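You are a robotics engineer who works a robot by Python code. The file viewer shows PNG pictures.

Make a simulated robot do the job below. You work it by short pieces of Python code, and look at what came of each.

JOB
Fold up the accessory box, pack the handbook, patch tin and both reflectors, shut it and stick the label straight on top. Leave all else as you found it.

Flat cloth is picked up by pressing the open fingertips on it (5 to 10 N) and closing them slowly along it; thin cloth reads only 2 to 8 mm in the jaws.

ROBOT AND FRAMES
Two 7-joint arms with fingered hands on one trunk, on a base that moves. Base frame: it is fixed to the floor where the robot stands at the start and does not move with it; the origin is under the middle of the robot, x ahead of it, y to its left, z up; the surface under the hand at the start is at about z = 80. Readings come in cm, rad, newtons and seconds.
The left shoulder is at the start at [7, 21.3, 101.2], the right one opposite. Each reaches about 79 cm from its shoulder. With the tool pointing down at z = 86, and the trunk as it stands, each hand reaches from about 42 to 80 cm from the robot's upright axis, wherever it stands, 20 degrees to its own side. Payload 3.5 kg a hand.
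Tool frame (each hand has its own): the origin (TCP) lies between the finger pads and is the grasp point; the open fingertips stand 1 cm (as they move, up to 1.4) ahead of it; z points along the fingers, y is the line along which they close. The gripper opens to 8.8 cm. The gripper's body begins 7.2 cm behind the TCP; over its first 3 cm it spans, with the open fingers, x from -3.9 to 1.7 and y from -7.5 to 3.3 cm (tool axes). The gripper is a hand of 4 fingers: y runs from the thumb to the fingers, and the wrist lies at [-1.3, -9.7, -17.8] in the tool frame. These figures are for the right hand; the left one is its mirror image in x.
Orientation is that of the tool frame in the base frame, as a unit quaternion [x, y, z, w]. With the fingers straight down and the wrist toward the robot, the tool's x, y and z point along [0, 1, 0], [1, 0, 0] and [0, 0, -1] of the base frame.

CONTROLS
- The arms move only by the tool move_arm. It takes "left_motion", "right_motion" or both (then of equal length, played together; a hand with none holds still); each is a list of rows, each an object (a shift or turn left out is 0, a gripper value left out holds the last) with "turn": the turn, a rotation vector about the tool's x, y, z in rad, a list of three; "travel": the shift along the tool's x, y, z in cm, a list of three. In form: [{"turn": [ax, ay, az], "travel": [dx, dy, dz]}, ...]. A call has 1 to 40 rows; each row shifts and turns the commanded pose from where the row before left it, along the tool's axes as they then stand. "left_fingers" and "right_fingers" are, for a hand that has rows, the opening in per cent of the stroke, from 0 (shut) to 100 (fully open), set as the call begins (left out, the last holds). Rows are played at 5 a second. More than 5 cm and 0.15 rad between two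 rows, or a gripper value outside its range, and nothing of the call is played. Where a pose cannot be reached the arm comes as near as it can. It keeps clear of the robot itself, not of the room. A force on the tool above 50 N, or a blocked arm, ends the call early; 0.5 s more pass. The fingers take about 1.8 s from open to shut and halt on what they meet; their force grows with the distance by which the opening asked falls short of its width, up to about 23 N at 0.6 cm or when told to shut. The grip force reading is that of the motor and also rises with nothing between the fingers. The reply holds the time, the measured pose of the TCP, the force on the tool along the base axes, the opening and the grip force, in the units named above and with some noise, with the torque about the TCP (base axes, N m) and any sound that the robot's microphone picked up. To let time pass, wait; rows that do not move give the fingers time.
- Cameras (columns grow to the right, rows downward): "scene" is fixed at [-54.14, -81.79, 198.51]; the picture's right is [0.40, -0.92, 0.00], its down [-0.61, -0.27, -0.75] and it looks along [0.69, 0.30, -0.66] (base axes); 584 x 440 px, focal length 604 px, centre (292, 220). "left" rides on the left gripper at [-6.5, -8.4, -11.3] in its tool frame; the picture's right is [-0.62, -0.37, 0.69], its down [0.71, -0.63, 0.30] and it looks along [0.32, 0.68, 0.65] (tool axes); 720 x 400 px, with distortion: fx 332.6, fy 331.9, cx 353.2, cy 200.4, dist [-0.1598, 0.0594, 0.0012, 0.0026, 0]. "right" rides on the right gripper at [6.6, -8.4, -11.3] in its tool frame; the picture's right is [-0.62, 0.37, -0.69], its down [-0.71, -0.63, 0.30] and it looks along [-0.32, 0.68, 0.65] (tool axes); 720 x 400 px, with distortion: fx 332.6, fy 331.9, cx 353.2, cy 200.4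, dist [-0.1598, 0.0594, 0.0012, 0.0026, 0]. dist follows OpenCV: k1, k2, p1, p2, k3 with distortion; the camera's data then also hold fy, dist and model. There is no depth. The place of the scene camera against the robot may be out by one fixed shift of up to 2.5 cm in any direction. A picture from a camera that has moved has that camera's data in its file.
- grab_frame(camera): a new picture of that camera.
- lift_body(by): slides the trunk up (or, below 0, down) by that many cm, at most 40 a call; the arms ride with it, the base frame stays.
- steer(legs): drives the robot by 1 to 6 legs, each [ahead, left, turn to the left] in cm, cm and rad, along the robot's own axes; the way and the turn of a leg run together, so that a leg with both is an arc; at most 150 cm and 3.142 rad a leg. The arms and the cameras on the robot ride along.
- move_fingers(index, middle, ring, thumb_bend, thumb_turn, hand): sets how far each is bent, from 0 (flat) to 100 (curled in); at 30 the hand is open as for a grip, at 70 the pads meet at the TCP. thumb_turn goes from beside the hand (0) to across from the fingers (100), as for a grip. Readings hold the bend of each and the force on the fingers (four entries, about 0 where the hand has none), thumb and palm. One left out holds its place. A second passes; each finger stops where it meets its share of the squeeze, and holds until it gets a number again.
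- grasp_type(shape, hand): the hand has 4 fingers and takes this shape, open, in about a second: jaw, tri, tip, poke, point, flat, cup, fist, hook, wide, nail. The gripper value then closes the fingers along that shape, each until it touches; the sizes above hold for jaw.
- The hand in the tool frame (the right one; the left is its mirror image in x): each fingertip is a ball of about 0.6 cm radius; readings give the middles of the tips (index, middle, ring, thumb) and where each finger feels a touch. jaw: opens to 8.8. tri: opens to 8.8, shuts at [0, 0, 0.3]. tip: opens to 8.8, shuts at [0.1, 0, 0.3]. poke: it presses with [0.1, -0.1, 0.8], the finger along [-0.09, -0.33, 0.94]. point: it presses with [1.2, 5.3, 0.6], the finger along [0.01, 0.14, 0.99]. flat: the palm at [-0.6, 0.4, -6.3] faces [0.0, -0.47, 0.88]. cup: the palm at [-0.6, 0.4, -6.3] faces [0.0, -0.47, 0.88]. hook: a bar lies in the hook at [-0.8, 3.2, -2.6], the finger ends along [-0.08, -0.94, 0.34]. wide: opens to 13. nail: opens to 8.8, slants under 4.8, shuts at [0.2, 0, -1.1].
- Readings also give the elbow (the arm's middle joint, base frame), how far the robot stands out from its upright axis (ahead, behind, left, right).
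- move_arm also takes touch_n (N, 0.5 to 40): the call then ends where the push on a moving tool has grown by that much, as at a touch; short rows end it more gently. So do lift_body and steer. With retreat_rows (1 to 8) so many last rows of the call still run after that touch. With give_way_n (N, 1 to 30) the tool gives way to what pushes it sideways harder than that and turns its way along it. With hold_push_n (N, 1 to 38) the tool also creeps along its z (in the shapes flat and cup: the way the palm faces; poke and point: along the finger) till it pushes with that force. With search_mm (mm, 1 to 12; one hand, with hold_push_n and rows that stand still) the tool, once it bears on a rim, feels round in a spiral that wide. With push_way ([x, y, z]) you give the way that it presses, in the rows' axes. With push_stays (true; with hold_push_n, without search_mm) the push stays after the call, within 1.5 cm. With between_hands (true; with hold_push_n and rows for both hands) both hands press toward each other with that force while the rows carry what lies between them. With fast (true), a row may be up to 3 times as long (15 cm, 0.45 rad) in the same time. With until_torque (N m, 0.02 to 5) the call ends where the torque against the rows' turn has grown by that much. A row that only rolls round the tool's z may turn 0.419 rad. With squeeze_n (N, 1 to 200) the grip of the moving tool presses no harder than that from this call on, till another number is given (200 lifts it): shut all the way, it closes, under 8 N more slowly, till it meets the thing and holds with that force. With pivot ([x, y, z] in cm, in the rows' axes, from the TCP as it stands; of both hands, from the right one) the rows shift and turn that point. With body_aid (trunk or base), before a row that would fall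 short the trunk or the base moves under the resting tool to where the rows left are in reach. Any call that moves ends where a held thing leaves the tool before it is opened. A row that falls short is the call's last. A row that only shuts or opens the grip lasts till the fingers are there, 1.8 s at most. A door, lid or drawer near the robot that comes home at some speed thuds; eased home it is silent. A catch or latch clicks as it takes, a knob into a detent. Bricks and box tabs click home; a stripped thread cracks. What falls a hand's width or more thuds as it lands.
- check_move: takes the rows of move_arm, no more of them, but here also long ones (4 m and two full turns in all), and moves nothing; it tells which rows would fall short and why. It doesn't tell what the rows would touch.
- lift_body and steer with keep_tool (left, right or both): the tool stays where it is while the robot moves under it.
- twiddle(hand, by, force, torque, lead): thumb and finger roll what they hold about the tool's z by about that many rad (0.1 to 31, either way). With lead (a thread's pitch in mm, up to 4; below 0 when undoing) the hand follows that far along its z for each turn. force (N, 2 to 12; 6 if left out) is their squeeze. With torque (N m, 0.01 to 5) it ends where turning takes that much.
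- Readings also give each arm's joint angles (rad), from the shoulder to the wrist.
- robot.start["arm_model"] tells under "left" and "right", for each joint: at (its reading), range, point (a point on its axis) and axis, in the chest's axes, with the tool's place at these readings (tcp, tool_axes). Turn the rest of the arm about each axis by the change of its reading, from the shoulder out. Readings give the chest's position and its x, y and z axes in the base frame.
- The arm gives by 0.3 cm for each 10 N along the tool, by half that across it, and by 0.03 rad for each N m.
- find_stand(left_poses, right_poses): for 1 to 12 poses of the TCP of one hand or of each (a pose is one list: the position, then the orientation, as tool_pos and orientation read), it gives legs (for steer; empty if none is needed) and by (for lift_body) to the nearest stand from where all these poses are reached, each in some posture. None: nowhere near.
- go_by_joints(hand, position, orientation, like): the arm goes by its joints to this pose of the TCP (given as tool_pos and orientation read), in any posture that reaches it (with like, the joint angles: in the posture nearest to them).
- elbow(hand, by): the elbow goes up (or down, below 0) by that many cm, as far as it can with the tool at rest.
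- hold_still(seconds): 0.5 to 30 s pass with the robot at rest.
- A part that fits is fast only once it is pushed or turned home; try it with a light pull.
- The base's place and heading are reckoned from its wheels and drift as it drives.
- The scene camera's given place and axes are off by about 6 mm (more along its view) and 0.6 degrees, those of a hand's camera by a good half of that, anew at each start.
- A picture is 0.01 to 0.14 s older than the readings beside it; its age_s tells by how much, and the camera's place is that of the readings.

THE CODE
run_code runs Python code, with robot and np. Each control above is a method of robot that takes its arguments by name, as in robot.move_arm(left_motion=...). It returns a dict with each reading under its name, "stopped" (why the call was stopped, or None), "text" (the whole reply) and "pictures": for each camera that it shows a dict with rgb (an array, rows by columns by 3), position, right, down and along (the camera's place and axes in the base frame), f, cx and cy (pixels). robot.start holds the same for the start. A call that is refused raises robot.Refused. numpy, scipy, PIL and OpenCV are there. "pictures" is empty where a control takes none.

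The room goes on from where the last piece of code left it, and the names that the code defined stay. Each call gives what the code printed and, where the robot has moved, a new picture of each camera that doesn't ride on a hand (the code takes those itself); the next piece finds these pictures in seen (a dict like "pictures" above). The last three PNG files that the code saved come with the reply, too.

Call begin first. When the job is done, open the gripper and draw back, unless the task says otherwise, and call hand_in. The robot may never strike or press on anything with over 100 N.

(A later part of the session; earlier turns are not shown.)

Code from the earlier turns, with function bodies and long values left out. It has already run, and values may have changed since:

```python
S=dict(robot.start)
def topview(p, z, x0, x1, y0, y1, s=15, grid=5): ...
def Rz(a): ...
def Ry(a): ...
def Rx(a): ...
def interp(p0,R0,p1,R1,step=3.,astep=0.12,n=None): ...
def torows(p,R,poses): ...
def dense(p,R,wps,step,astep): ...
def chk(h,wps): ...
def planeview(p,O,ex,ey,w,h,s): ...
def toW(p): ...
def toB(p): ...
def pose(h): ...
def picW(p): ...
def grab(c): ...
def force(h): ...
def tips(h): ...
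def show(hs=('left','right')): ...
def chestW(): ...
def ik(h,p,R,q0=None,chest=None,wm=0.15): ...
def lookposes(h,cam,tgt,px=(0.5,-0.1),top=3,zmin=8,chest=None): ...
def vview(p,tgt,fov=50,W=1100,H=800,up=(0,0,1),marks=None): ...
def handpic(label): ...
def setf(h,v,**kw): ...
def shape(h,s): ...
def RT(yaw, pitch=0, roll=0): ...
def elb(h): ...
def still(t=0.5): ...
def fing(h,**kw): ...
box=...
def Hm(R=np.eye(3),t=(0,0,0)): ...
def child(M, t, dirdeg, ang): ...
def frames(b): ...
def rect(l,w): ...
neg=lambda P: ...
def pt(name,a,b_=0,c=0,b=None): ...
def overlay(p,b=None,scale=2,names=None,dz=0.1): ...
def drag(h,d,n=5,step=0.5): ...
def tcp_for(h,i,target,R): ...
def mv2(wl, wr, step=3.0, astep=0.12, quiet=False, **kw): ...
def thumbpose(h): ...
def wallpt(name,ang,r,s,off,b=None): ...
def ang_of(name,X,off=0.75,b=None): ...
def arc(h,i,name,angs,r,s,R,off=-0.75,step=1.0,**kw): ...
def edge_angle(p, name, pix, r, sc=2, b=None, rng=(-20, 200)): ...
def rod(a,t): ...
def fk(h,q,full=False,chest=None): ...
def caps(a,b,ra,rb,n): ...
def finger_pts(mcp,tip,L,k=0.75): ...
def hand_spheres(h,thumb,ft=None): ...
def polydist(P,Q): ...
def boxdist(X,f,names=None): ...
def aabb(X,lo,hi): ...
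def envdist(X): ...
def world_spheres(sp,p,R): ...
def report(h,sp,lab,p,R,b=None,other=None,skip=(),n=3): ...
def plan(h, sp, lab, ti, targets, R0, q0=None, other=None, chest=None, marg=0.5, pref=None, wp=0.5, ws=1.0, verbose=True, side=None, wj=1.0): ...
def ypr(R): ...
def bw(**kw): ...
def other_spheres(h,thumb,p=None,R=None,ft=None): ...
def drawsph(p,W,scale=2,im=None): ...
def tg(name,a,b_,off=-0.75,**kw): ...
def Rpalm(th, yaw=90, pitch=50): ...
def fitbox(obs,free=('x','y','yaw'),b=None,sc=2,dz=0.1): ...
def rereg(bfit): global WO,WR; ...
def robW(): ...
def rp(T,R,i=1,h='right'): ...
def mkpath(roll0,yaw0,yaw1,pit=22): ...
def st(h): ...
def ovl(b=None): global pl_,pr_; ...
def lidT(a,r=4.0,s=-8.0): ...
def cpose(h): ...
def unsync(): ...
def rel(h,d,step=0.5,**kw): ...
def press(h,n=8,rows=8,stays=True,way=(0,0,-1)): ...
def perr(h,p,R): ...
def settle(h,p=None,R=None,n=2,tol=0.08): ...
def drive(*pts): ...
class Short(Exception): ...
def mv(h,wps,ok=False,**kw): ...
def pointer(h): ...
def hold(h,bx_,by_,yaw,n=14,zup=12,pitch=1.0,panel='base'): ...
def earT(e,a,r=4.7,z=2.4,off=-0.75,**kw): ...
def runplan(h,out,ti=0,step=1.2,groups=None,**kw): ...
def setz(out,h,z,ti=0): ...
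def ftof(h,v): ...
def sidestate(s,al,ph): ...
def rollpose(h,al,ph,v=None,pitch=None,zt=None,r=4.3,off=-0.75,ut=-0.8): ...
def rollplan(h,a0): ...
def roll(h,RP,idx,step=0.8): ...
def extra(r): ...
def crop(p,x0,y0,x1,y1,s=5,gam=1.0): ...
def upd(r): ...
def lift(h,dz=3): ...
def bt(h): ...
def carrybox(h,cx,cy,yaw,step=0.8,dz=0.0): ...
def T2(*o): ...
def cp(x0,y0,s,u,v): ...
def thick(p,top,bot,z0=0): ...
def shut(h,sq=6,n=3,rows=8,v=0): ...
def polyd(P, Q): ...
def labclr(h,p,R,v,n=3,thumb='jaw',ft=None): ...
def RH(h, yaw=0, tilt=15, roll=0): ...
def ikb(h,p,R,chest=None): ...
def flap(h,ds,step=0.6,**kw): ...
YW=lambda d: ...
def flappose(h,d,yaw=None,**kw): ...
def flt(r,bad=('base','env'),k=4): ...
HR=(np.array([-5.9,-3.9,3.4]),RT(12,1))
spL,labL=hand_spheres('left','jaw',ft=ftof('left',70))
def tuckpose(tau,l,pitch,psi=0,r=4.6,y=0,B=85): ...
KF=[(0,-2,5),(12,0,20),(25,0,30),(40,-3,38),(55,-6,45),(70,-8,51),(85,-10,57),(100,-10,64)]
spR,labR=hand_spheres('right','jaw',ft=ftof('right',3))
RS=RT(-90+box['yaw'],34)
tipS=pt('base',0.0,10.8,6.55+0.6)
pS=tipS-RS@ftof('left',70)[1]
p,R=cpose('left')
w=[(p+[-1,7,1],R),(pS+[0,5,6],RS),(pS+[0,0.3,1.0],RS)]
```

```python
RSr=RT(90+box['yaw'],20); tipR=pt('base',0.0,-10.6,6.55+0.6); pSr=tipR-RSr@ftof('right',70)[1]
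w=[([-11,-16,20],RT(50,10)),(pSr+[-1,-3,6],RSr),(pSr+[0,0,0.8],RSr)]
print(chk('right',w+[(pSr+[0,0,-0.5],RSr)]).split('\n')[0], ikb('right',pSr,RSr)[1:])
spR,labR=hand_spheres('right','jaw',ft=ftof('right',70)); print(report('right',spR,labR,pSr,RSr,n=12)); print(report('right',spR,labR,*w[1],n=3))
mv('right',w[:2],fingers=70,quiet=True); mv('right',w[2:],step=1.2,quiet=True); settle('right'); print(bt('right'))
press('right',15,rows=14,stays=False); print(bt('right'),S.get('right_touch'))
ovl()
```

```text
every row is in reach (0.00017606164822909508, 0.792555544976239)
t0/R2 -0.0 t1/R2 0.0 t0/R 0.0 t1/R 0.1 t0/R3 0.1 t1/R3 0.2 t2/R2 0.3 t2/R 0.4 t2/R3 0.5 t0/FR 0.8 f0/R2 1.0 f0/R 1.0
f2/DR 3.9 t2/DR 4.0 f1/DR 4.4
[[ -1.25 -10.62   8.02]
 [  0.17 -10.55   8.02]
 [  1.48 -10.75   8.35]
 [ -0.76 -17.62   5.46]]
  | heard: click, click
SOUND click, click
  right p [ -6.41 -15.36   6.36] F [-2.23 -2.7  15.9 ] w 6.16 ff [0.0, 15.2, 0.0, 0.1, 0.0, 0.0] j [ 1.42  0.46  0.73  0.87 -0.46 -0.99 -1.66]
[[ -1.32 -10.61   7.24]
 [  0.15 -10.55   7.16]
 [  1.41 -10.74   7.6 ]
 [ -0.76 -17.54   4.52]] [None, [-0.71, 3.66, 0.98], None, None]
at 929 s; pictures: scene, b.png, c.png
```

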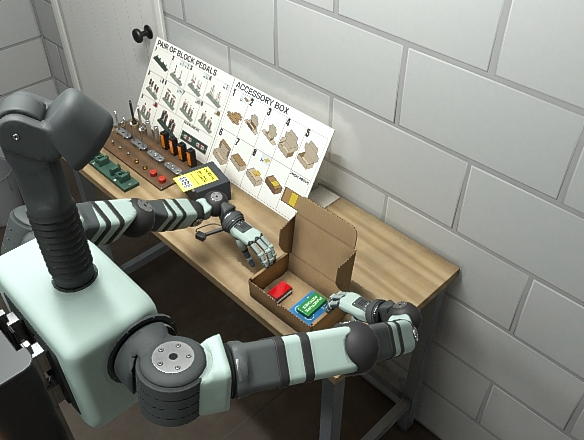

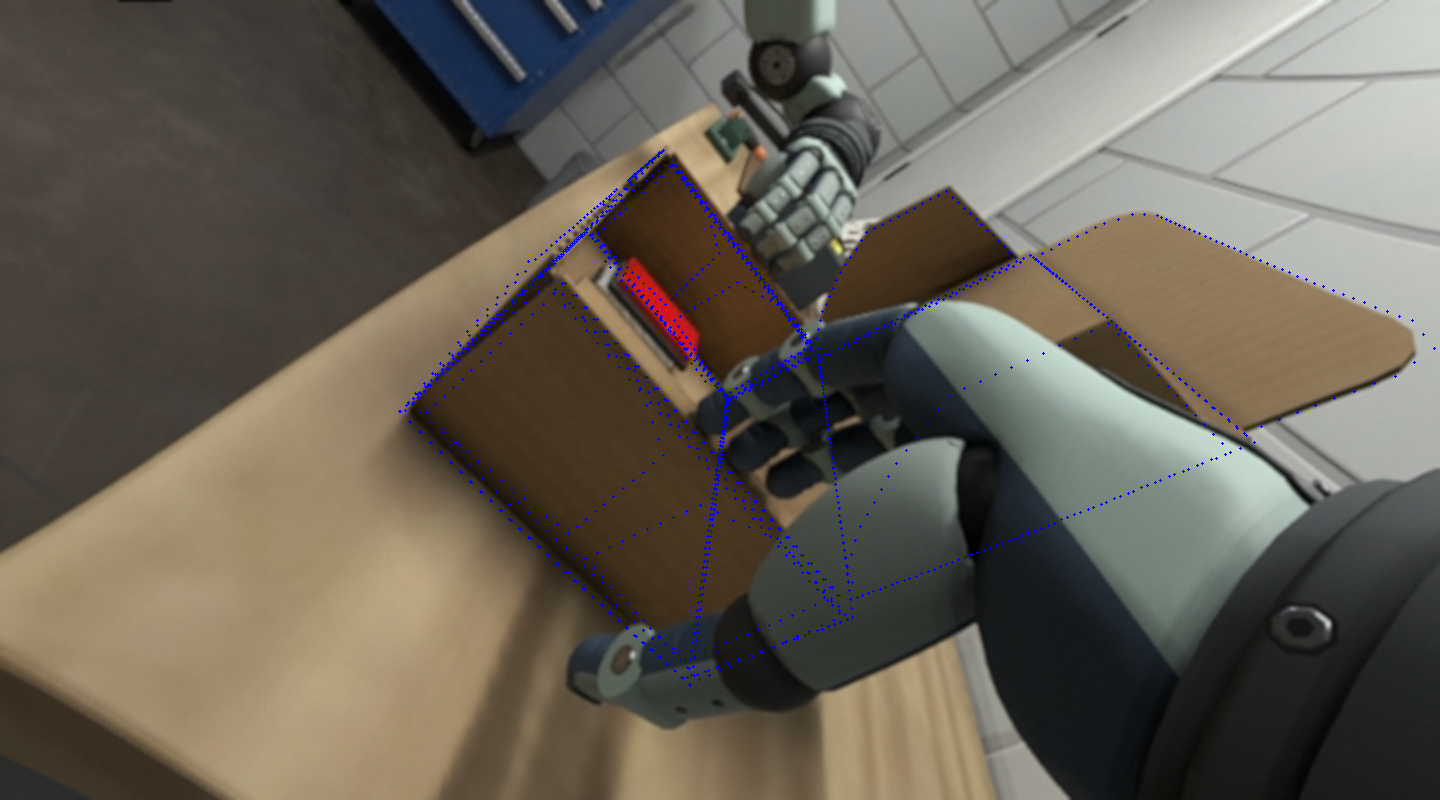

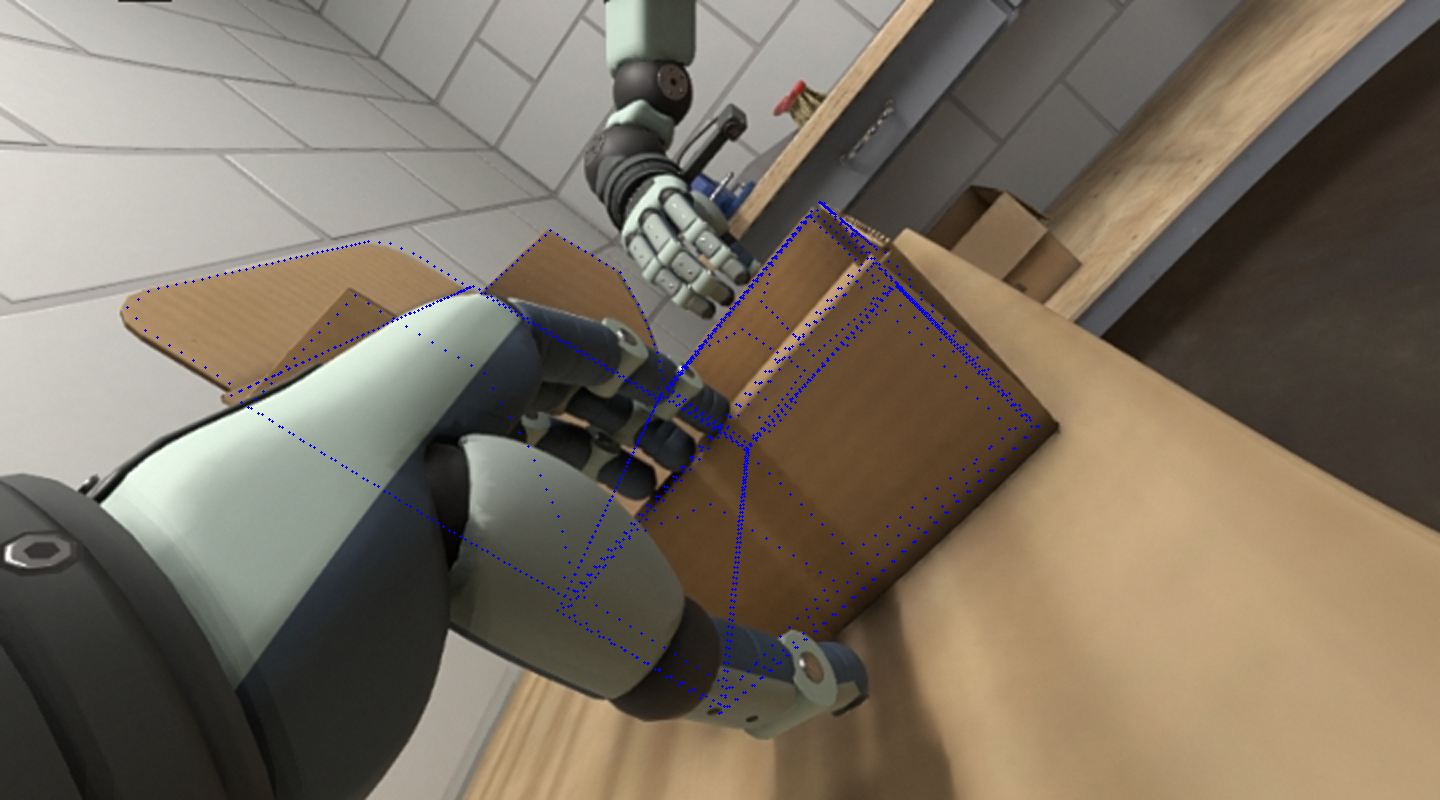

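```python
lift('right',2); print(force('left'))
p0,R0,b=tuckpose(*KF[0],psi=10)
w=[(pSr+[-2,-3,7],RSr),([-11,-15,23],RT(45,10)),([-5,-5,31],R0),(p0+[0,0,5],R0),(p0,R0)]
print(chk('right',w+[tuckpose(*k,psi=10)[:2] for k in KF[1:]]).split('\n')[0])
mv('right',w[:4],fingers=40,quiet=True); mv('right',w[4:],step=1.0,quiet=True); settle('right'); st('right')
def inpanel(h,nm,b): return (np.c_[tips(h),np.ones(4)]@np.linalg.inv(frames(b)[nm]).T)[:,:3]
print(inpanel('right','T',b)); ovl(b)
```

```text
[-2.77  1.24 14.8 ]
every row is in reach
   F [-0.39  0.5  -0.8 ] ff [0.0, 0.0, 0.0, 0.0, 0.1, 0.1] other [-1.59  0.6  15.4 ] [6.4, 9.4, 0.1, 0.0, 0.0, 0.1]
[[ 5.2   0.42 -2.42]
 [ 4.86 -0.91 -2.34]
 [ 5.   -2.31 -2.41]
 [ 4.25 -0.13  2.39]]
at 939 s; pictures: scene, b.png, c.png
```

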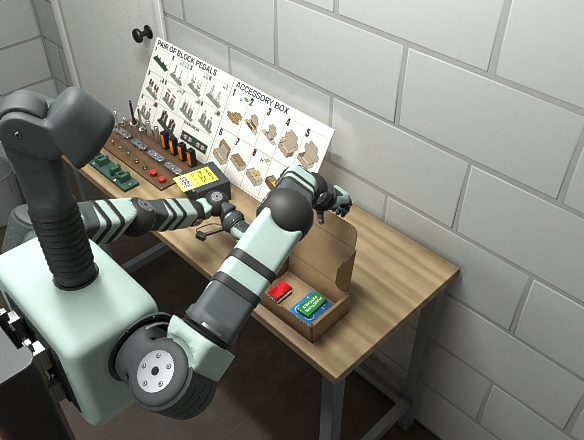

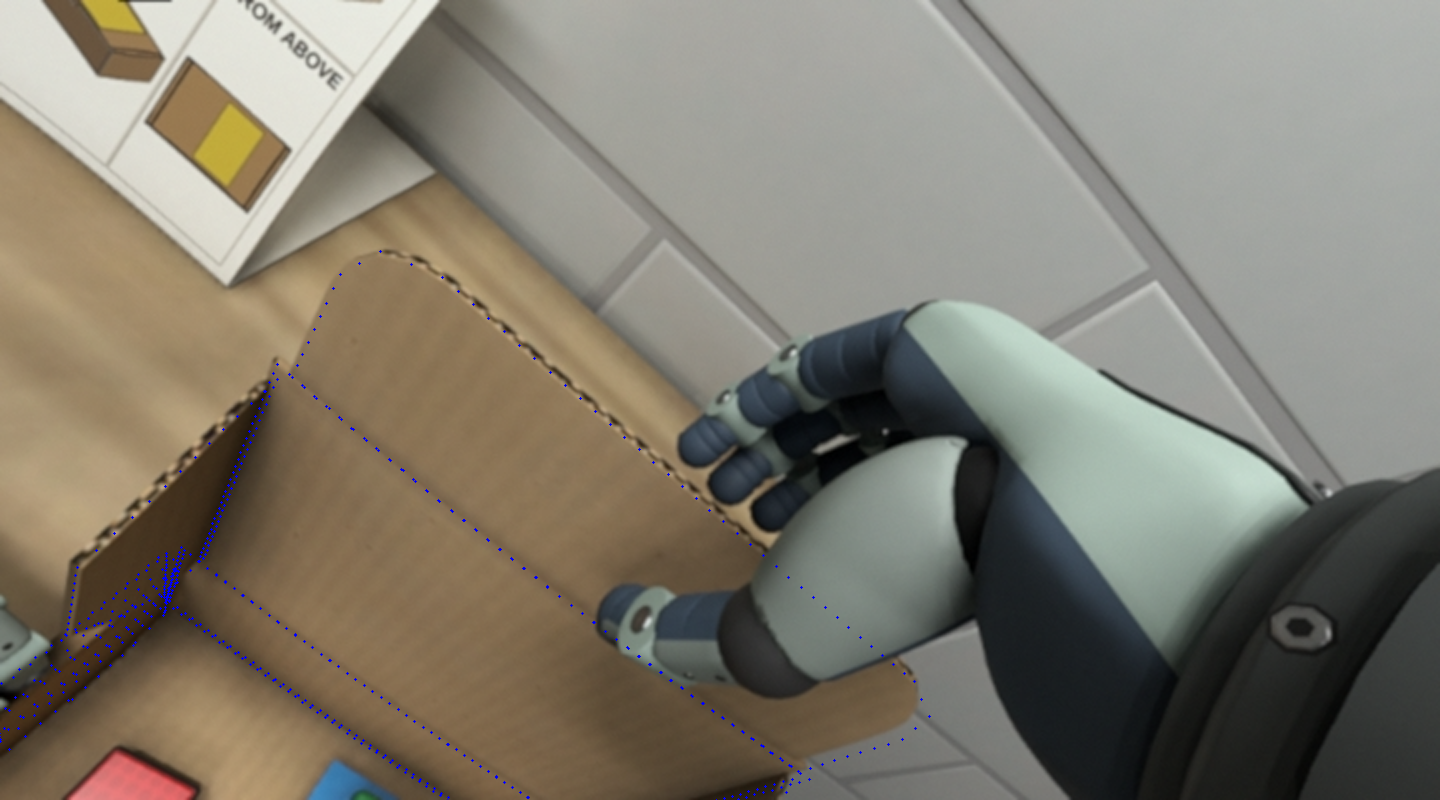

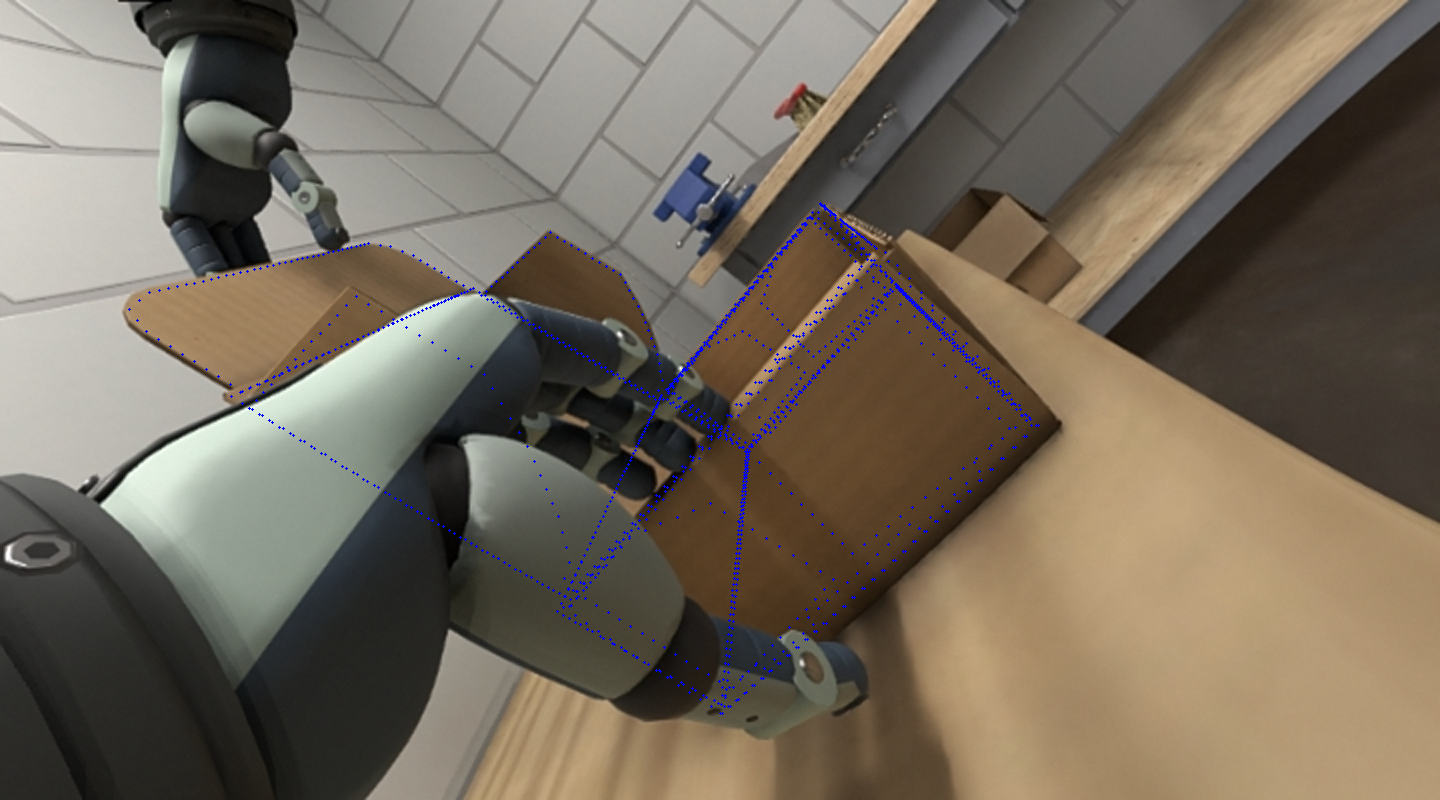

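```python
def tuck(ks,step=0.4,**kw):
    for k in ks:
        p,R,b=tuckpose(*k,psi=10,r=4.4,**kw); mv('right',[(p,R)],step=step,astep=0.05,quiet=True); print(k,pose('right')[0],S['right_width'],end=''); st('right')
    return b
tuck(KF[:1])
setf('right',0,squeeze_n=12); still(0.6); print(S['right_width'],S.get('right_touch')); st('right')
b=tuck(KF[1:4]); ovl(b)
```

```text
(0, -2, 5) [ 4.21 -1.8  23.97] 3.62   F [0.08 0.98 0.4 ] ff [0.1, 0.0, 0.0, 0.0, 0.0, 0.0] other [-2.11  1.16 15.8 ] [5.3, 10.2, 0.1, 0.0, 0.0, 0.0]
0.02 [[0.52, -0.01, 0.12], [-0.95, -0.09, 0.29], [-2.24, 0.07, -0.09], [-0.05, -0.39, 0.32]]
   F [ 0.54 -0.02 -0.5 ] ff [4.6, 4.4, 2.6, 0.0, 11.8, 0.0] other [-2.97  0.01 15.6 ] [6.1, 9.4, 0.0, 0.1, 0.0, 0.1]
(12, 0, 20) [ 2.62 -1.69 24.15] 0.02   F [ 0.79 -1.63  3.1 ] ff [6.0, 4.5, 3.0, 0.0, 13.4, 0.0] other [-0.75 -0.58 14.3 ] [6.4, 8.7, 0.1, 0.0, 0.0, 0.0]
(25, 0, 30) [ 1.61 -1.59 24.05] 0.02   F [ 0.24 -0.98  5.  ] ff [6.0, 5.4, 3.2, 0.1, 14.1, 0.0] other [ 0.14  0.79 14.6 ] [6.2, 8.1, 0.1, 0.0, 0.0, 0.0]
(40, -3, 38) [ 1.48 -1.69 23.91] 0.02   F [-0.59 -0.74 10.8 ] ff [8.0, 5.9, 3.5, 0.1, 16.4, 0.0] other [ 0.11 -0.6  15.1 ] [5.4, 9.7, 0.0, 0.0, 0.1, 0.0]
at 946 s; pictures: scene, b.png, c.png
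```

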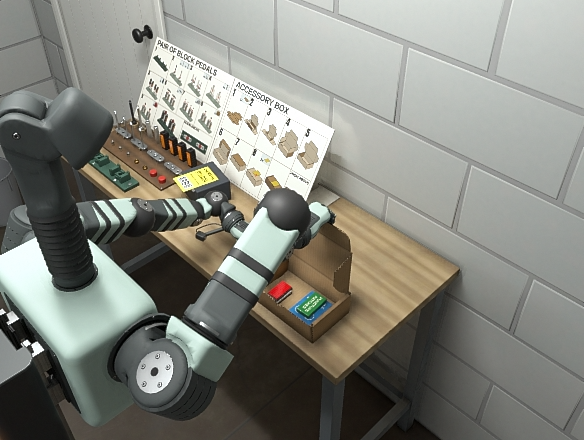

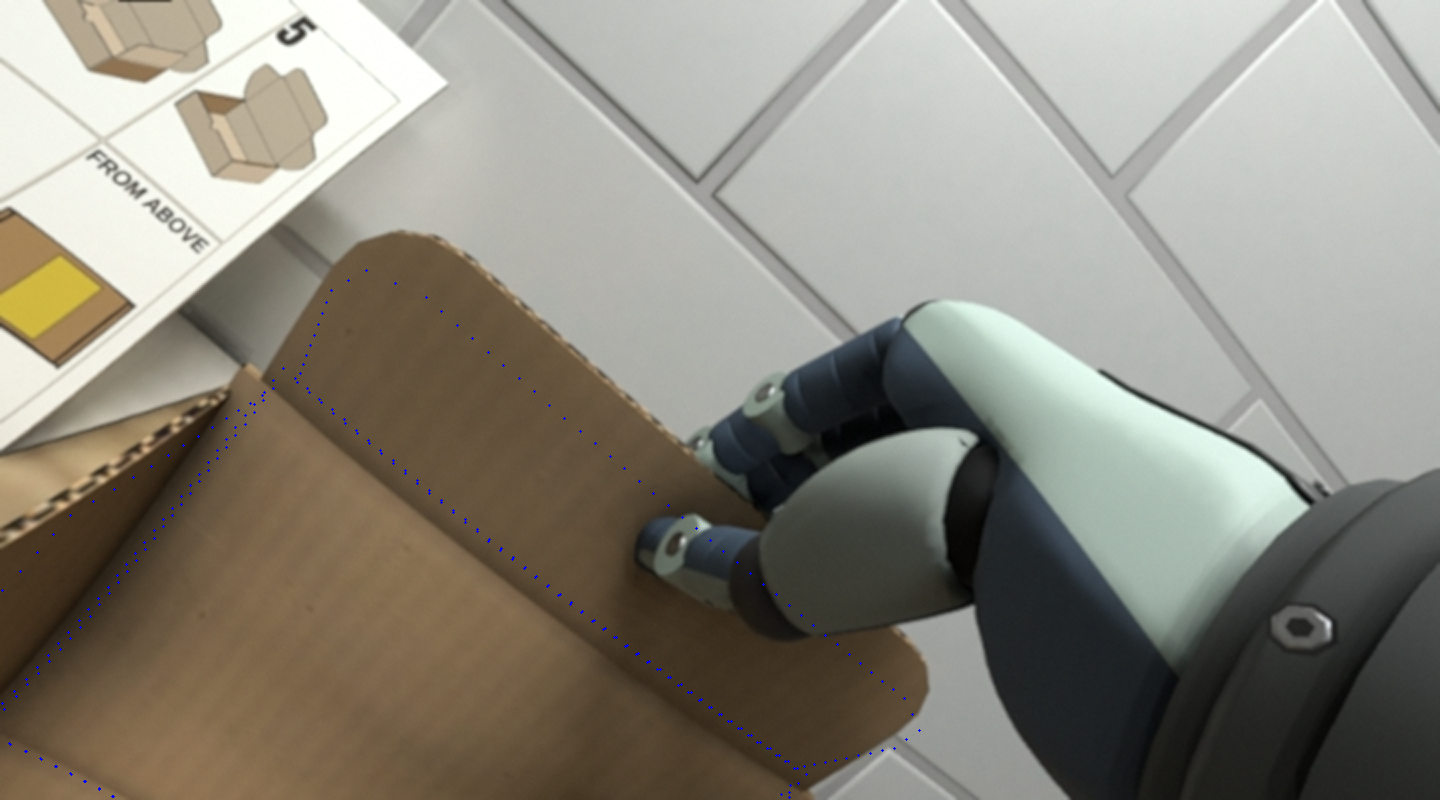

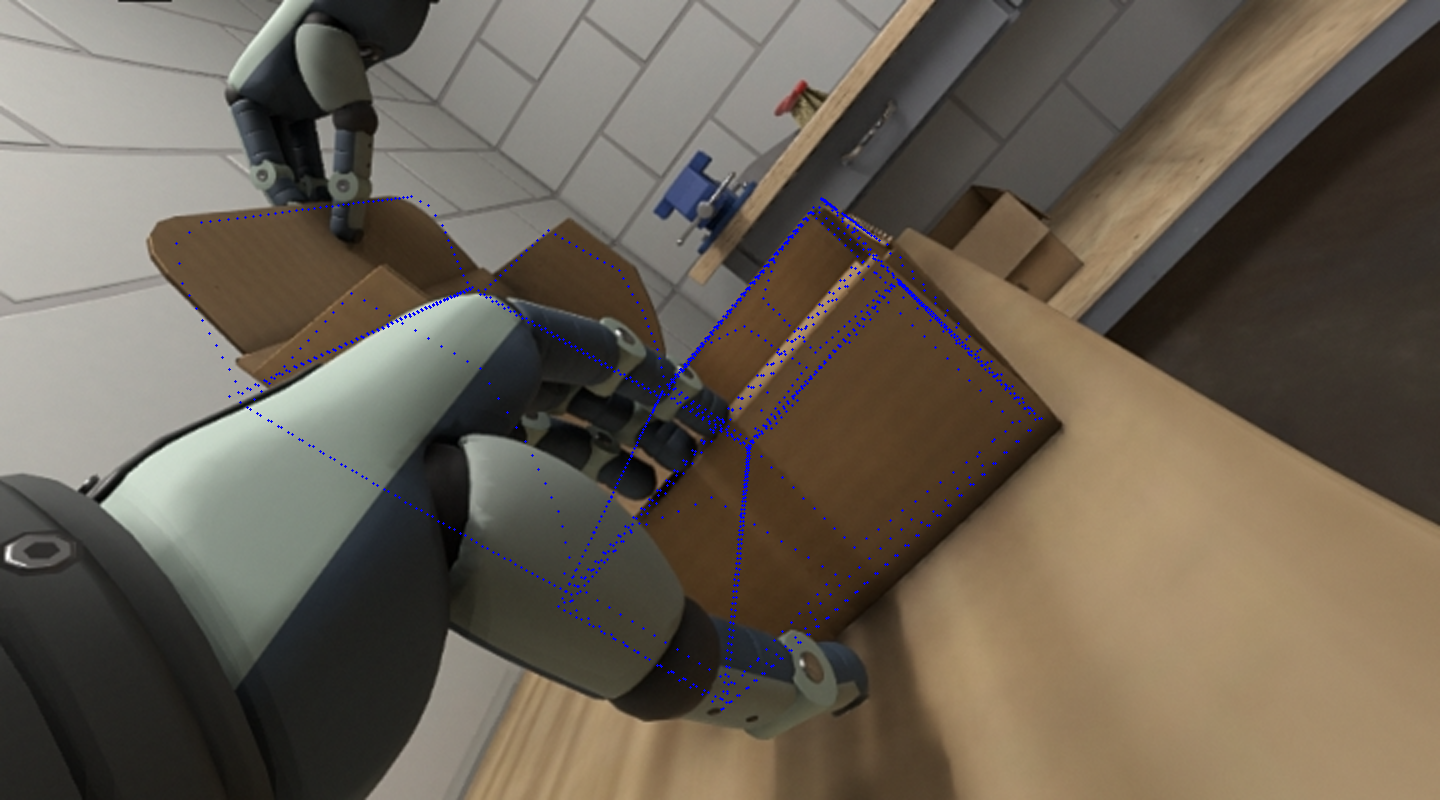

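```python
b=tuck([(47,-4,43),(55,-6,48),(62,-7,51),(70,-8,54)]); print(S.get('right_touch')); ovl(b)
```

```text
(47, -4, 43) [ 1.14 -1.62 23.91] 0.02   F [-1.53 -1.07 12.1 ] ff [8.1, 6.3, 4.4, 0.0, 16.7, 0.1] other [ 0.1   1.52 14.8 ] [5.0, 9.8, 0.1, 0.1, 0.1, 0.0]
(55, -6, 48) [ 1.27 -1.59 23.41] 0.02   F [-0.82 -1.57 14.9 ] ff [7.6, 7.4, 4.5, 0.0, 14.8, 0.1] other [ 0.77 -0.37 14.2 ] [6.3, 8.7, 0.1, 0.0, 0.0, 0.0]
(62, -7, 51) [ 1.3  -1.65 22.88] 0.02   F [-0.53 -2.1  10.1 ] ff [5.7, 7.4, 4.6, 0.0, 11.7, 0.0] other [-0.26  0.12 15.1 ] [4.9, 9.9, 0.0, 0.1, 0.1, 0.1]
(70, -8, 54) [ 0.98 -1.56 22.14] 0.02   F [-1.37 -1.23  7.6 ] ff [5.6, 7.3, 3.0, 0.0, 10.5, 0.1] other [-0.64  0.3  14.4 ] [5.1, 9.9, 0.1, 0.0, 0.0, 0.0]
[[0.51, 0.05, 0.16], [-0.9, -0.01, 0.28], [-2.45, -0.01, -0.01], [-0.03, -0.3, 0.17]]
at 949 s; pictures: scene, b.png, c.png
```

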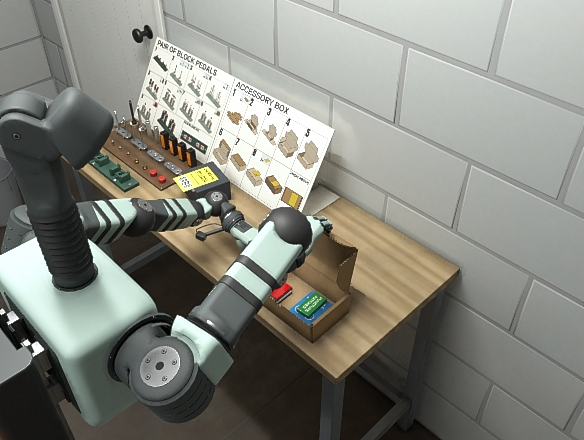

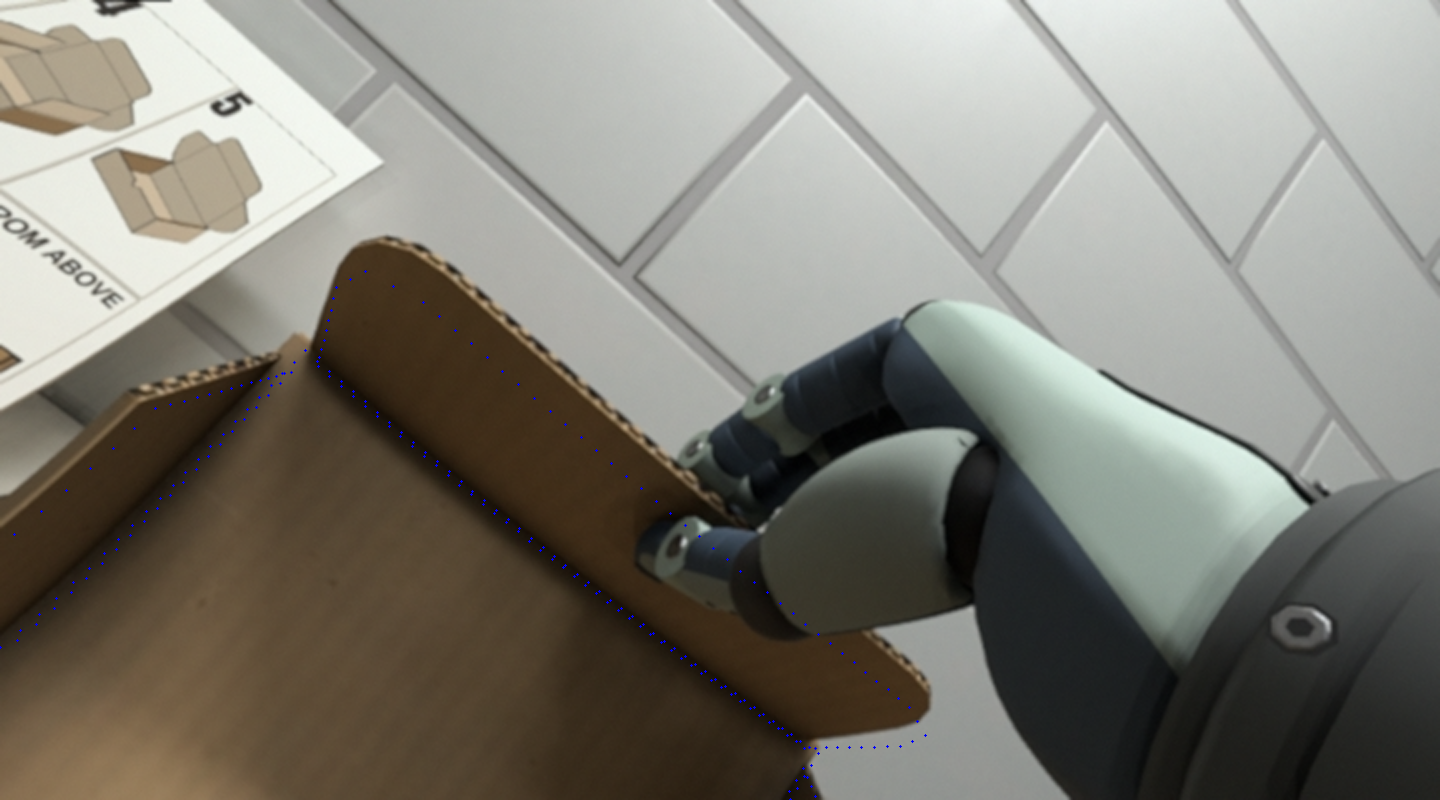

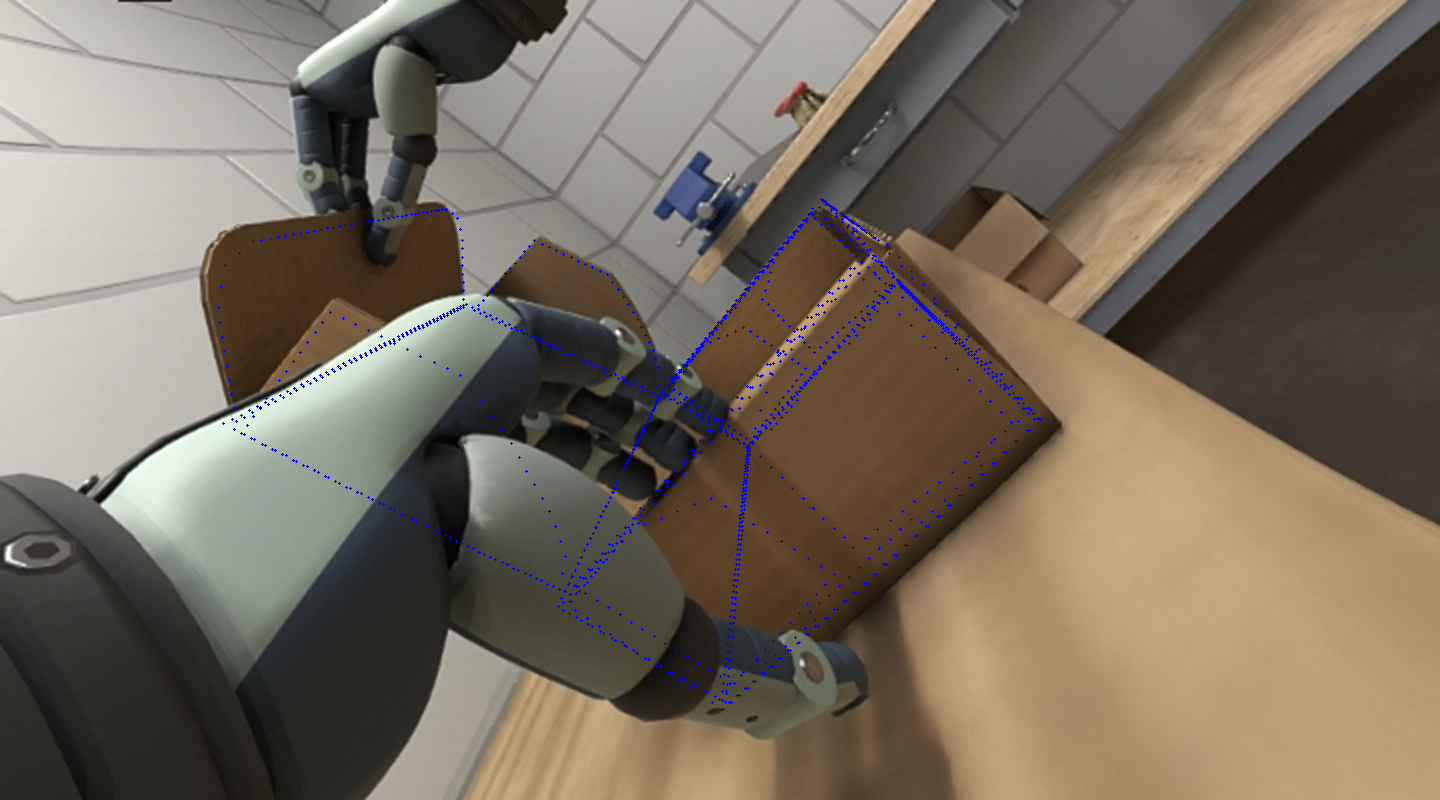

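```python
b=tuck([(80,-9,57),(90,-10,61),(100,-10,65),(107,-10,68)]); print(S.get('right_touch')); ovl(b)
```

```text
(80, -9, 57) [ 0.9  -1.51 21.34] 0.02   F [-1.03 -0.68  6.4 ] ff [5.0, 8.1, 2.4, 0.0, 9.7, 0.0] other [-0.21  0.88 15.1 ] [6.2, 9.4, 0.1, 0.0, 0.1, 0.0]
(90, -10, 61) [ 0.92 -1.47 20.66] 0.02   F [-0.94 -0.65  7.1 ] ff [5.1, 9.1, 2.0, 0.0, 10.1, 0.1] other [ 0.13 -0.06 15.3 ] [5.5, 9.8, 0.0, 0.0, 0.1, 0.0]
(100, -10, 65) [ 0.81 -1.52 19.99] 0.02   F [-0.68 -1.09  6.5 ] ff [5.9, 9.4, 2.2, 0.0, 10.1, 0.0] other [-0.97 -0.56 15.4 ] [5.4, 9.8, 0.0, 0.1, 0.0, 0.1]
(107, -10, 68) [ 0.76 -1.47 19.56] 0.02   F [-0.49 -0.71  9.8 ] ff [6.2, 12.9, 2.2, 0.0, 12.0, 0.0] other [ 0.05 -0.73 14.9 ] [4.8, 10.3, 0.1, 0.0, 0.1, 0.1]
[[0.55, -0.08, 0.39], [-1.42, 0.27, 0.86], [-2.28, 0.11, 0.05], [0.02, -0.49, -0.23]]
at 953 s; pictures: scene, b.png, c.png
```

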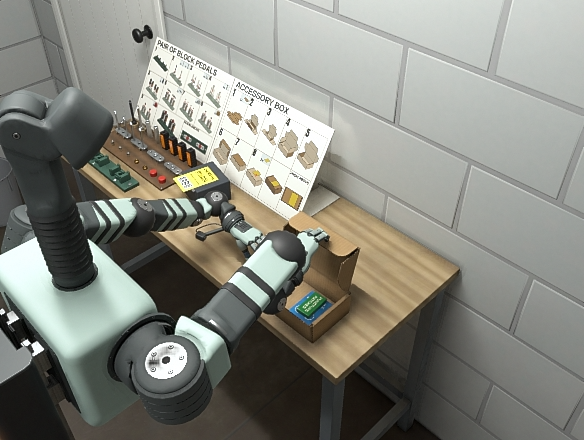

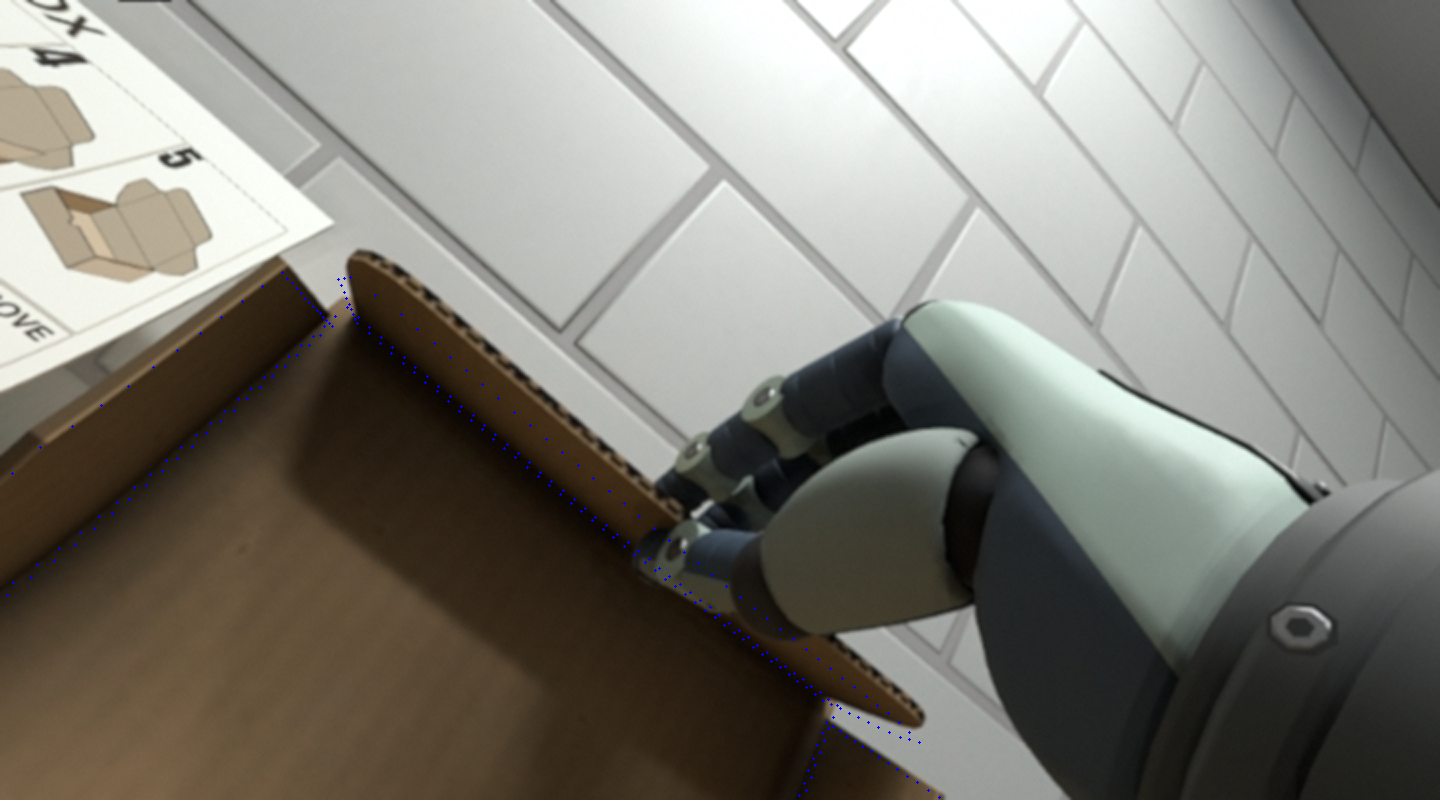

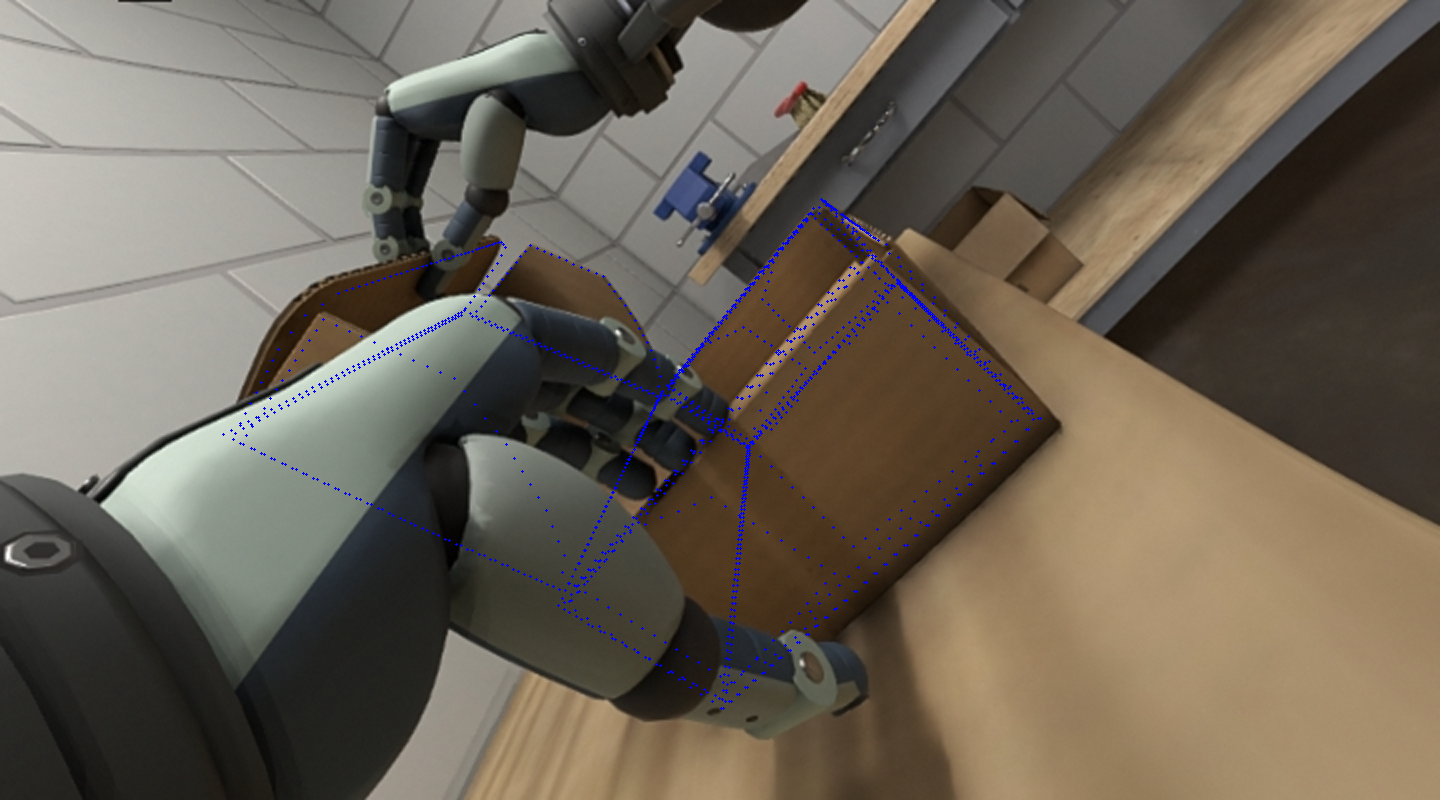

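```python
b=tuck([(92,-8,62),(78,-6,58),(64,-4,55)])
setf('right',35); still(0.6); st('right')
p,R=cpose('right'); mv('right',[(p-R@[0,0,5],R)],step=1,quiet=True); still(0.5); st('right')
ovl(bw(T=60,lid=-4))
```

```text
(92, -8, 62) [ 0.47 -1.59 20.43] 0.02   F [-0.99 -1.09  4.6 ] ff [4.8, 7.7, 1.8, 0.1, 10.6, 0.1] other [-1.42 -0.18 15.4 ] [6.1, 9.5, 0.0, 0.0, 0.0, 0.0]
(78, -6, 58) [ 0.26 -1.57 21.14] 0.02   F [ 0.34 -1.26  1.9 ] ff [4.3, 6.6, 1.1, 0.1, 10.3, 0.0] other [-1.57  1.14 15.8 ] [7.0, 8.7, 0.1, 0.1, 0.1, 0.0]
(64, -4, 55) [ 0.49 -1.54 22.04] 0.02   F [0.26 1.36 0.4 ] ff [3.4, 7.2, 1.6, 0.0, 12.0, 0.0] other [-0.5  -0.07 15.3 ] [6.0, 9.9, 0.0, 0.0, 0.0, 0.1]
   F [-0.64  0.3   0.7 ] ff [0.0, 0.0, 0.0, 0.0, 0.1, 0.0] other [-0.56  0.97 15.9 ] [5.6, 9.4, 0.0, 0.0, 0.0, 0.0]
   F [-0.53 -0.29  0.2 ] ff [0.0, 0.0, 0.0, 0.1, 0.0, 0.1] other [-0.58  0.43 15.5 ] [4.7, 10.3, 0.0, 0.0, 0.1, 0.0]
at 961 s; pictures: scene, b.png, c.png
```

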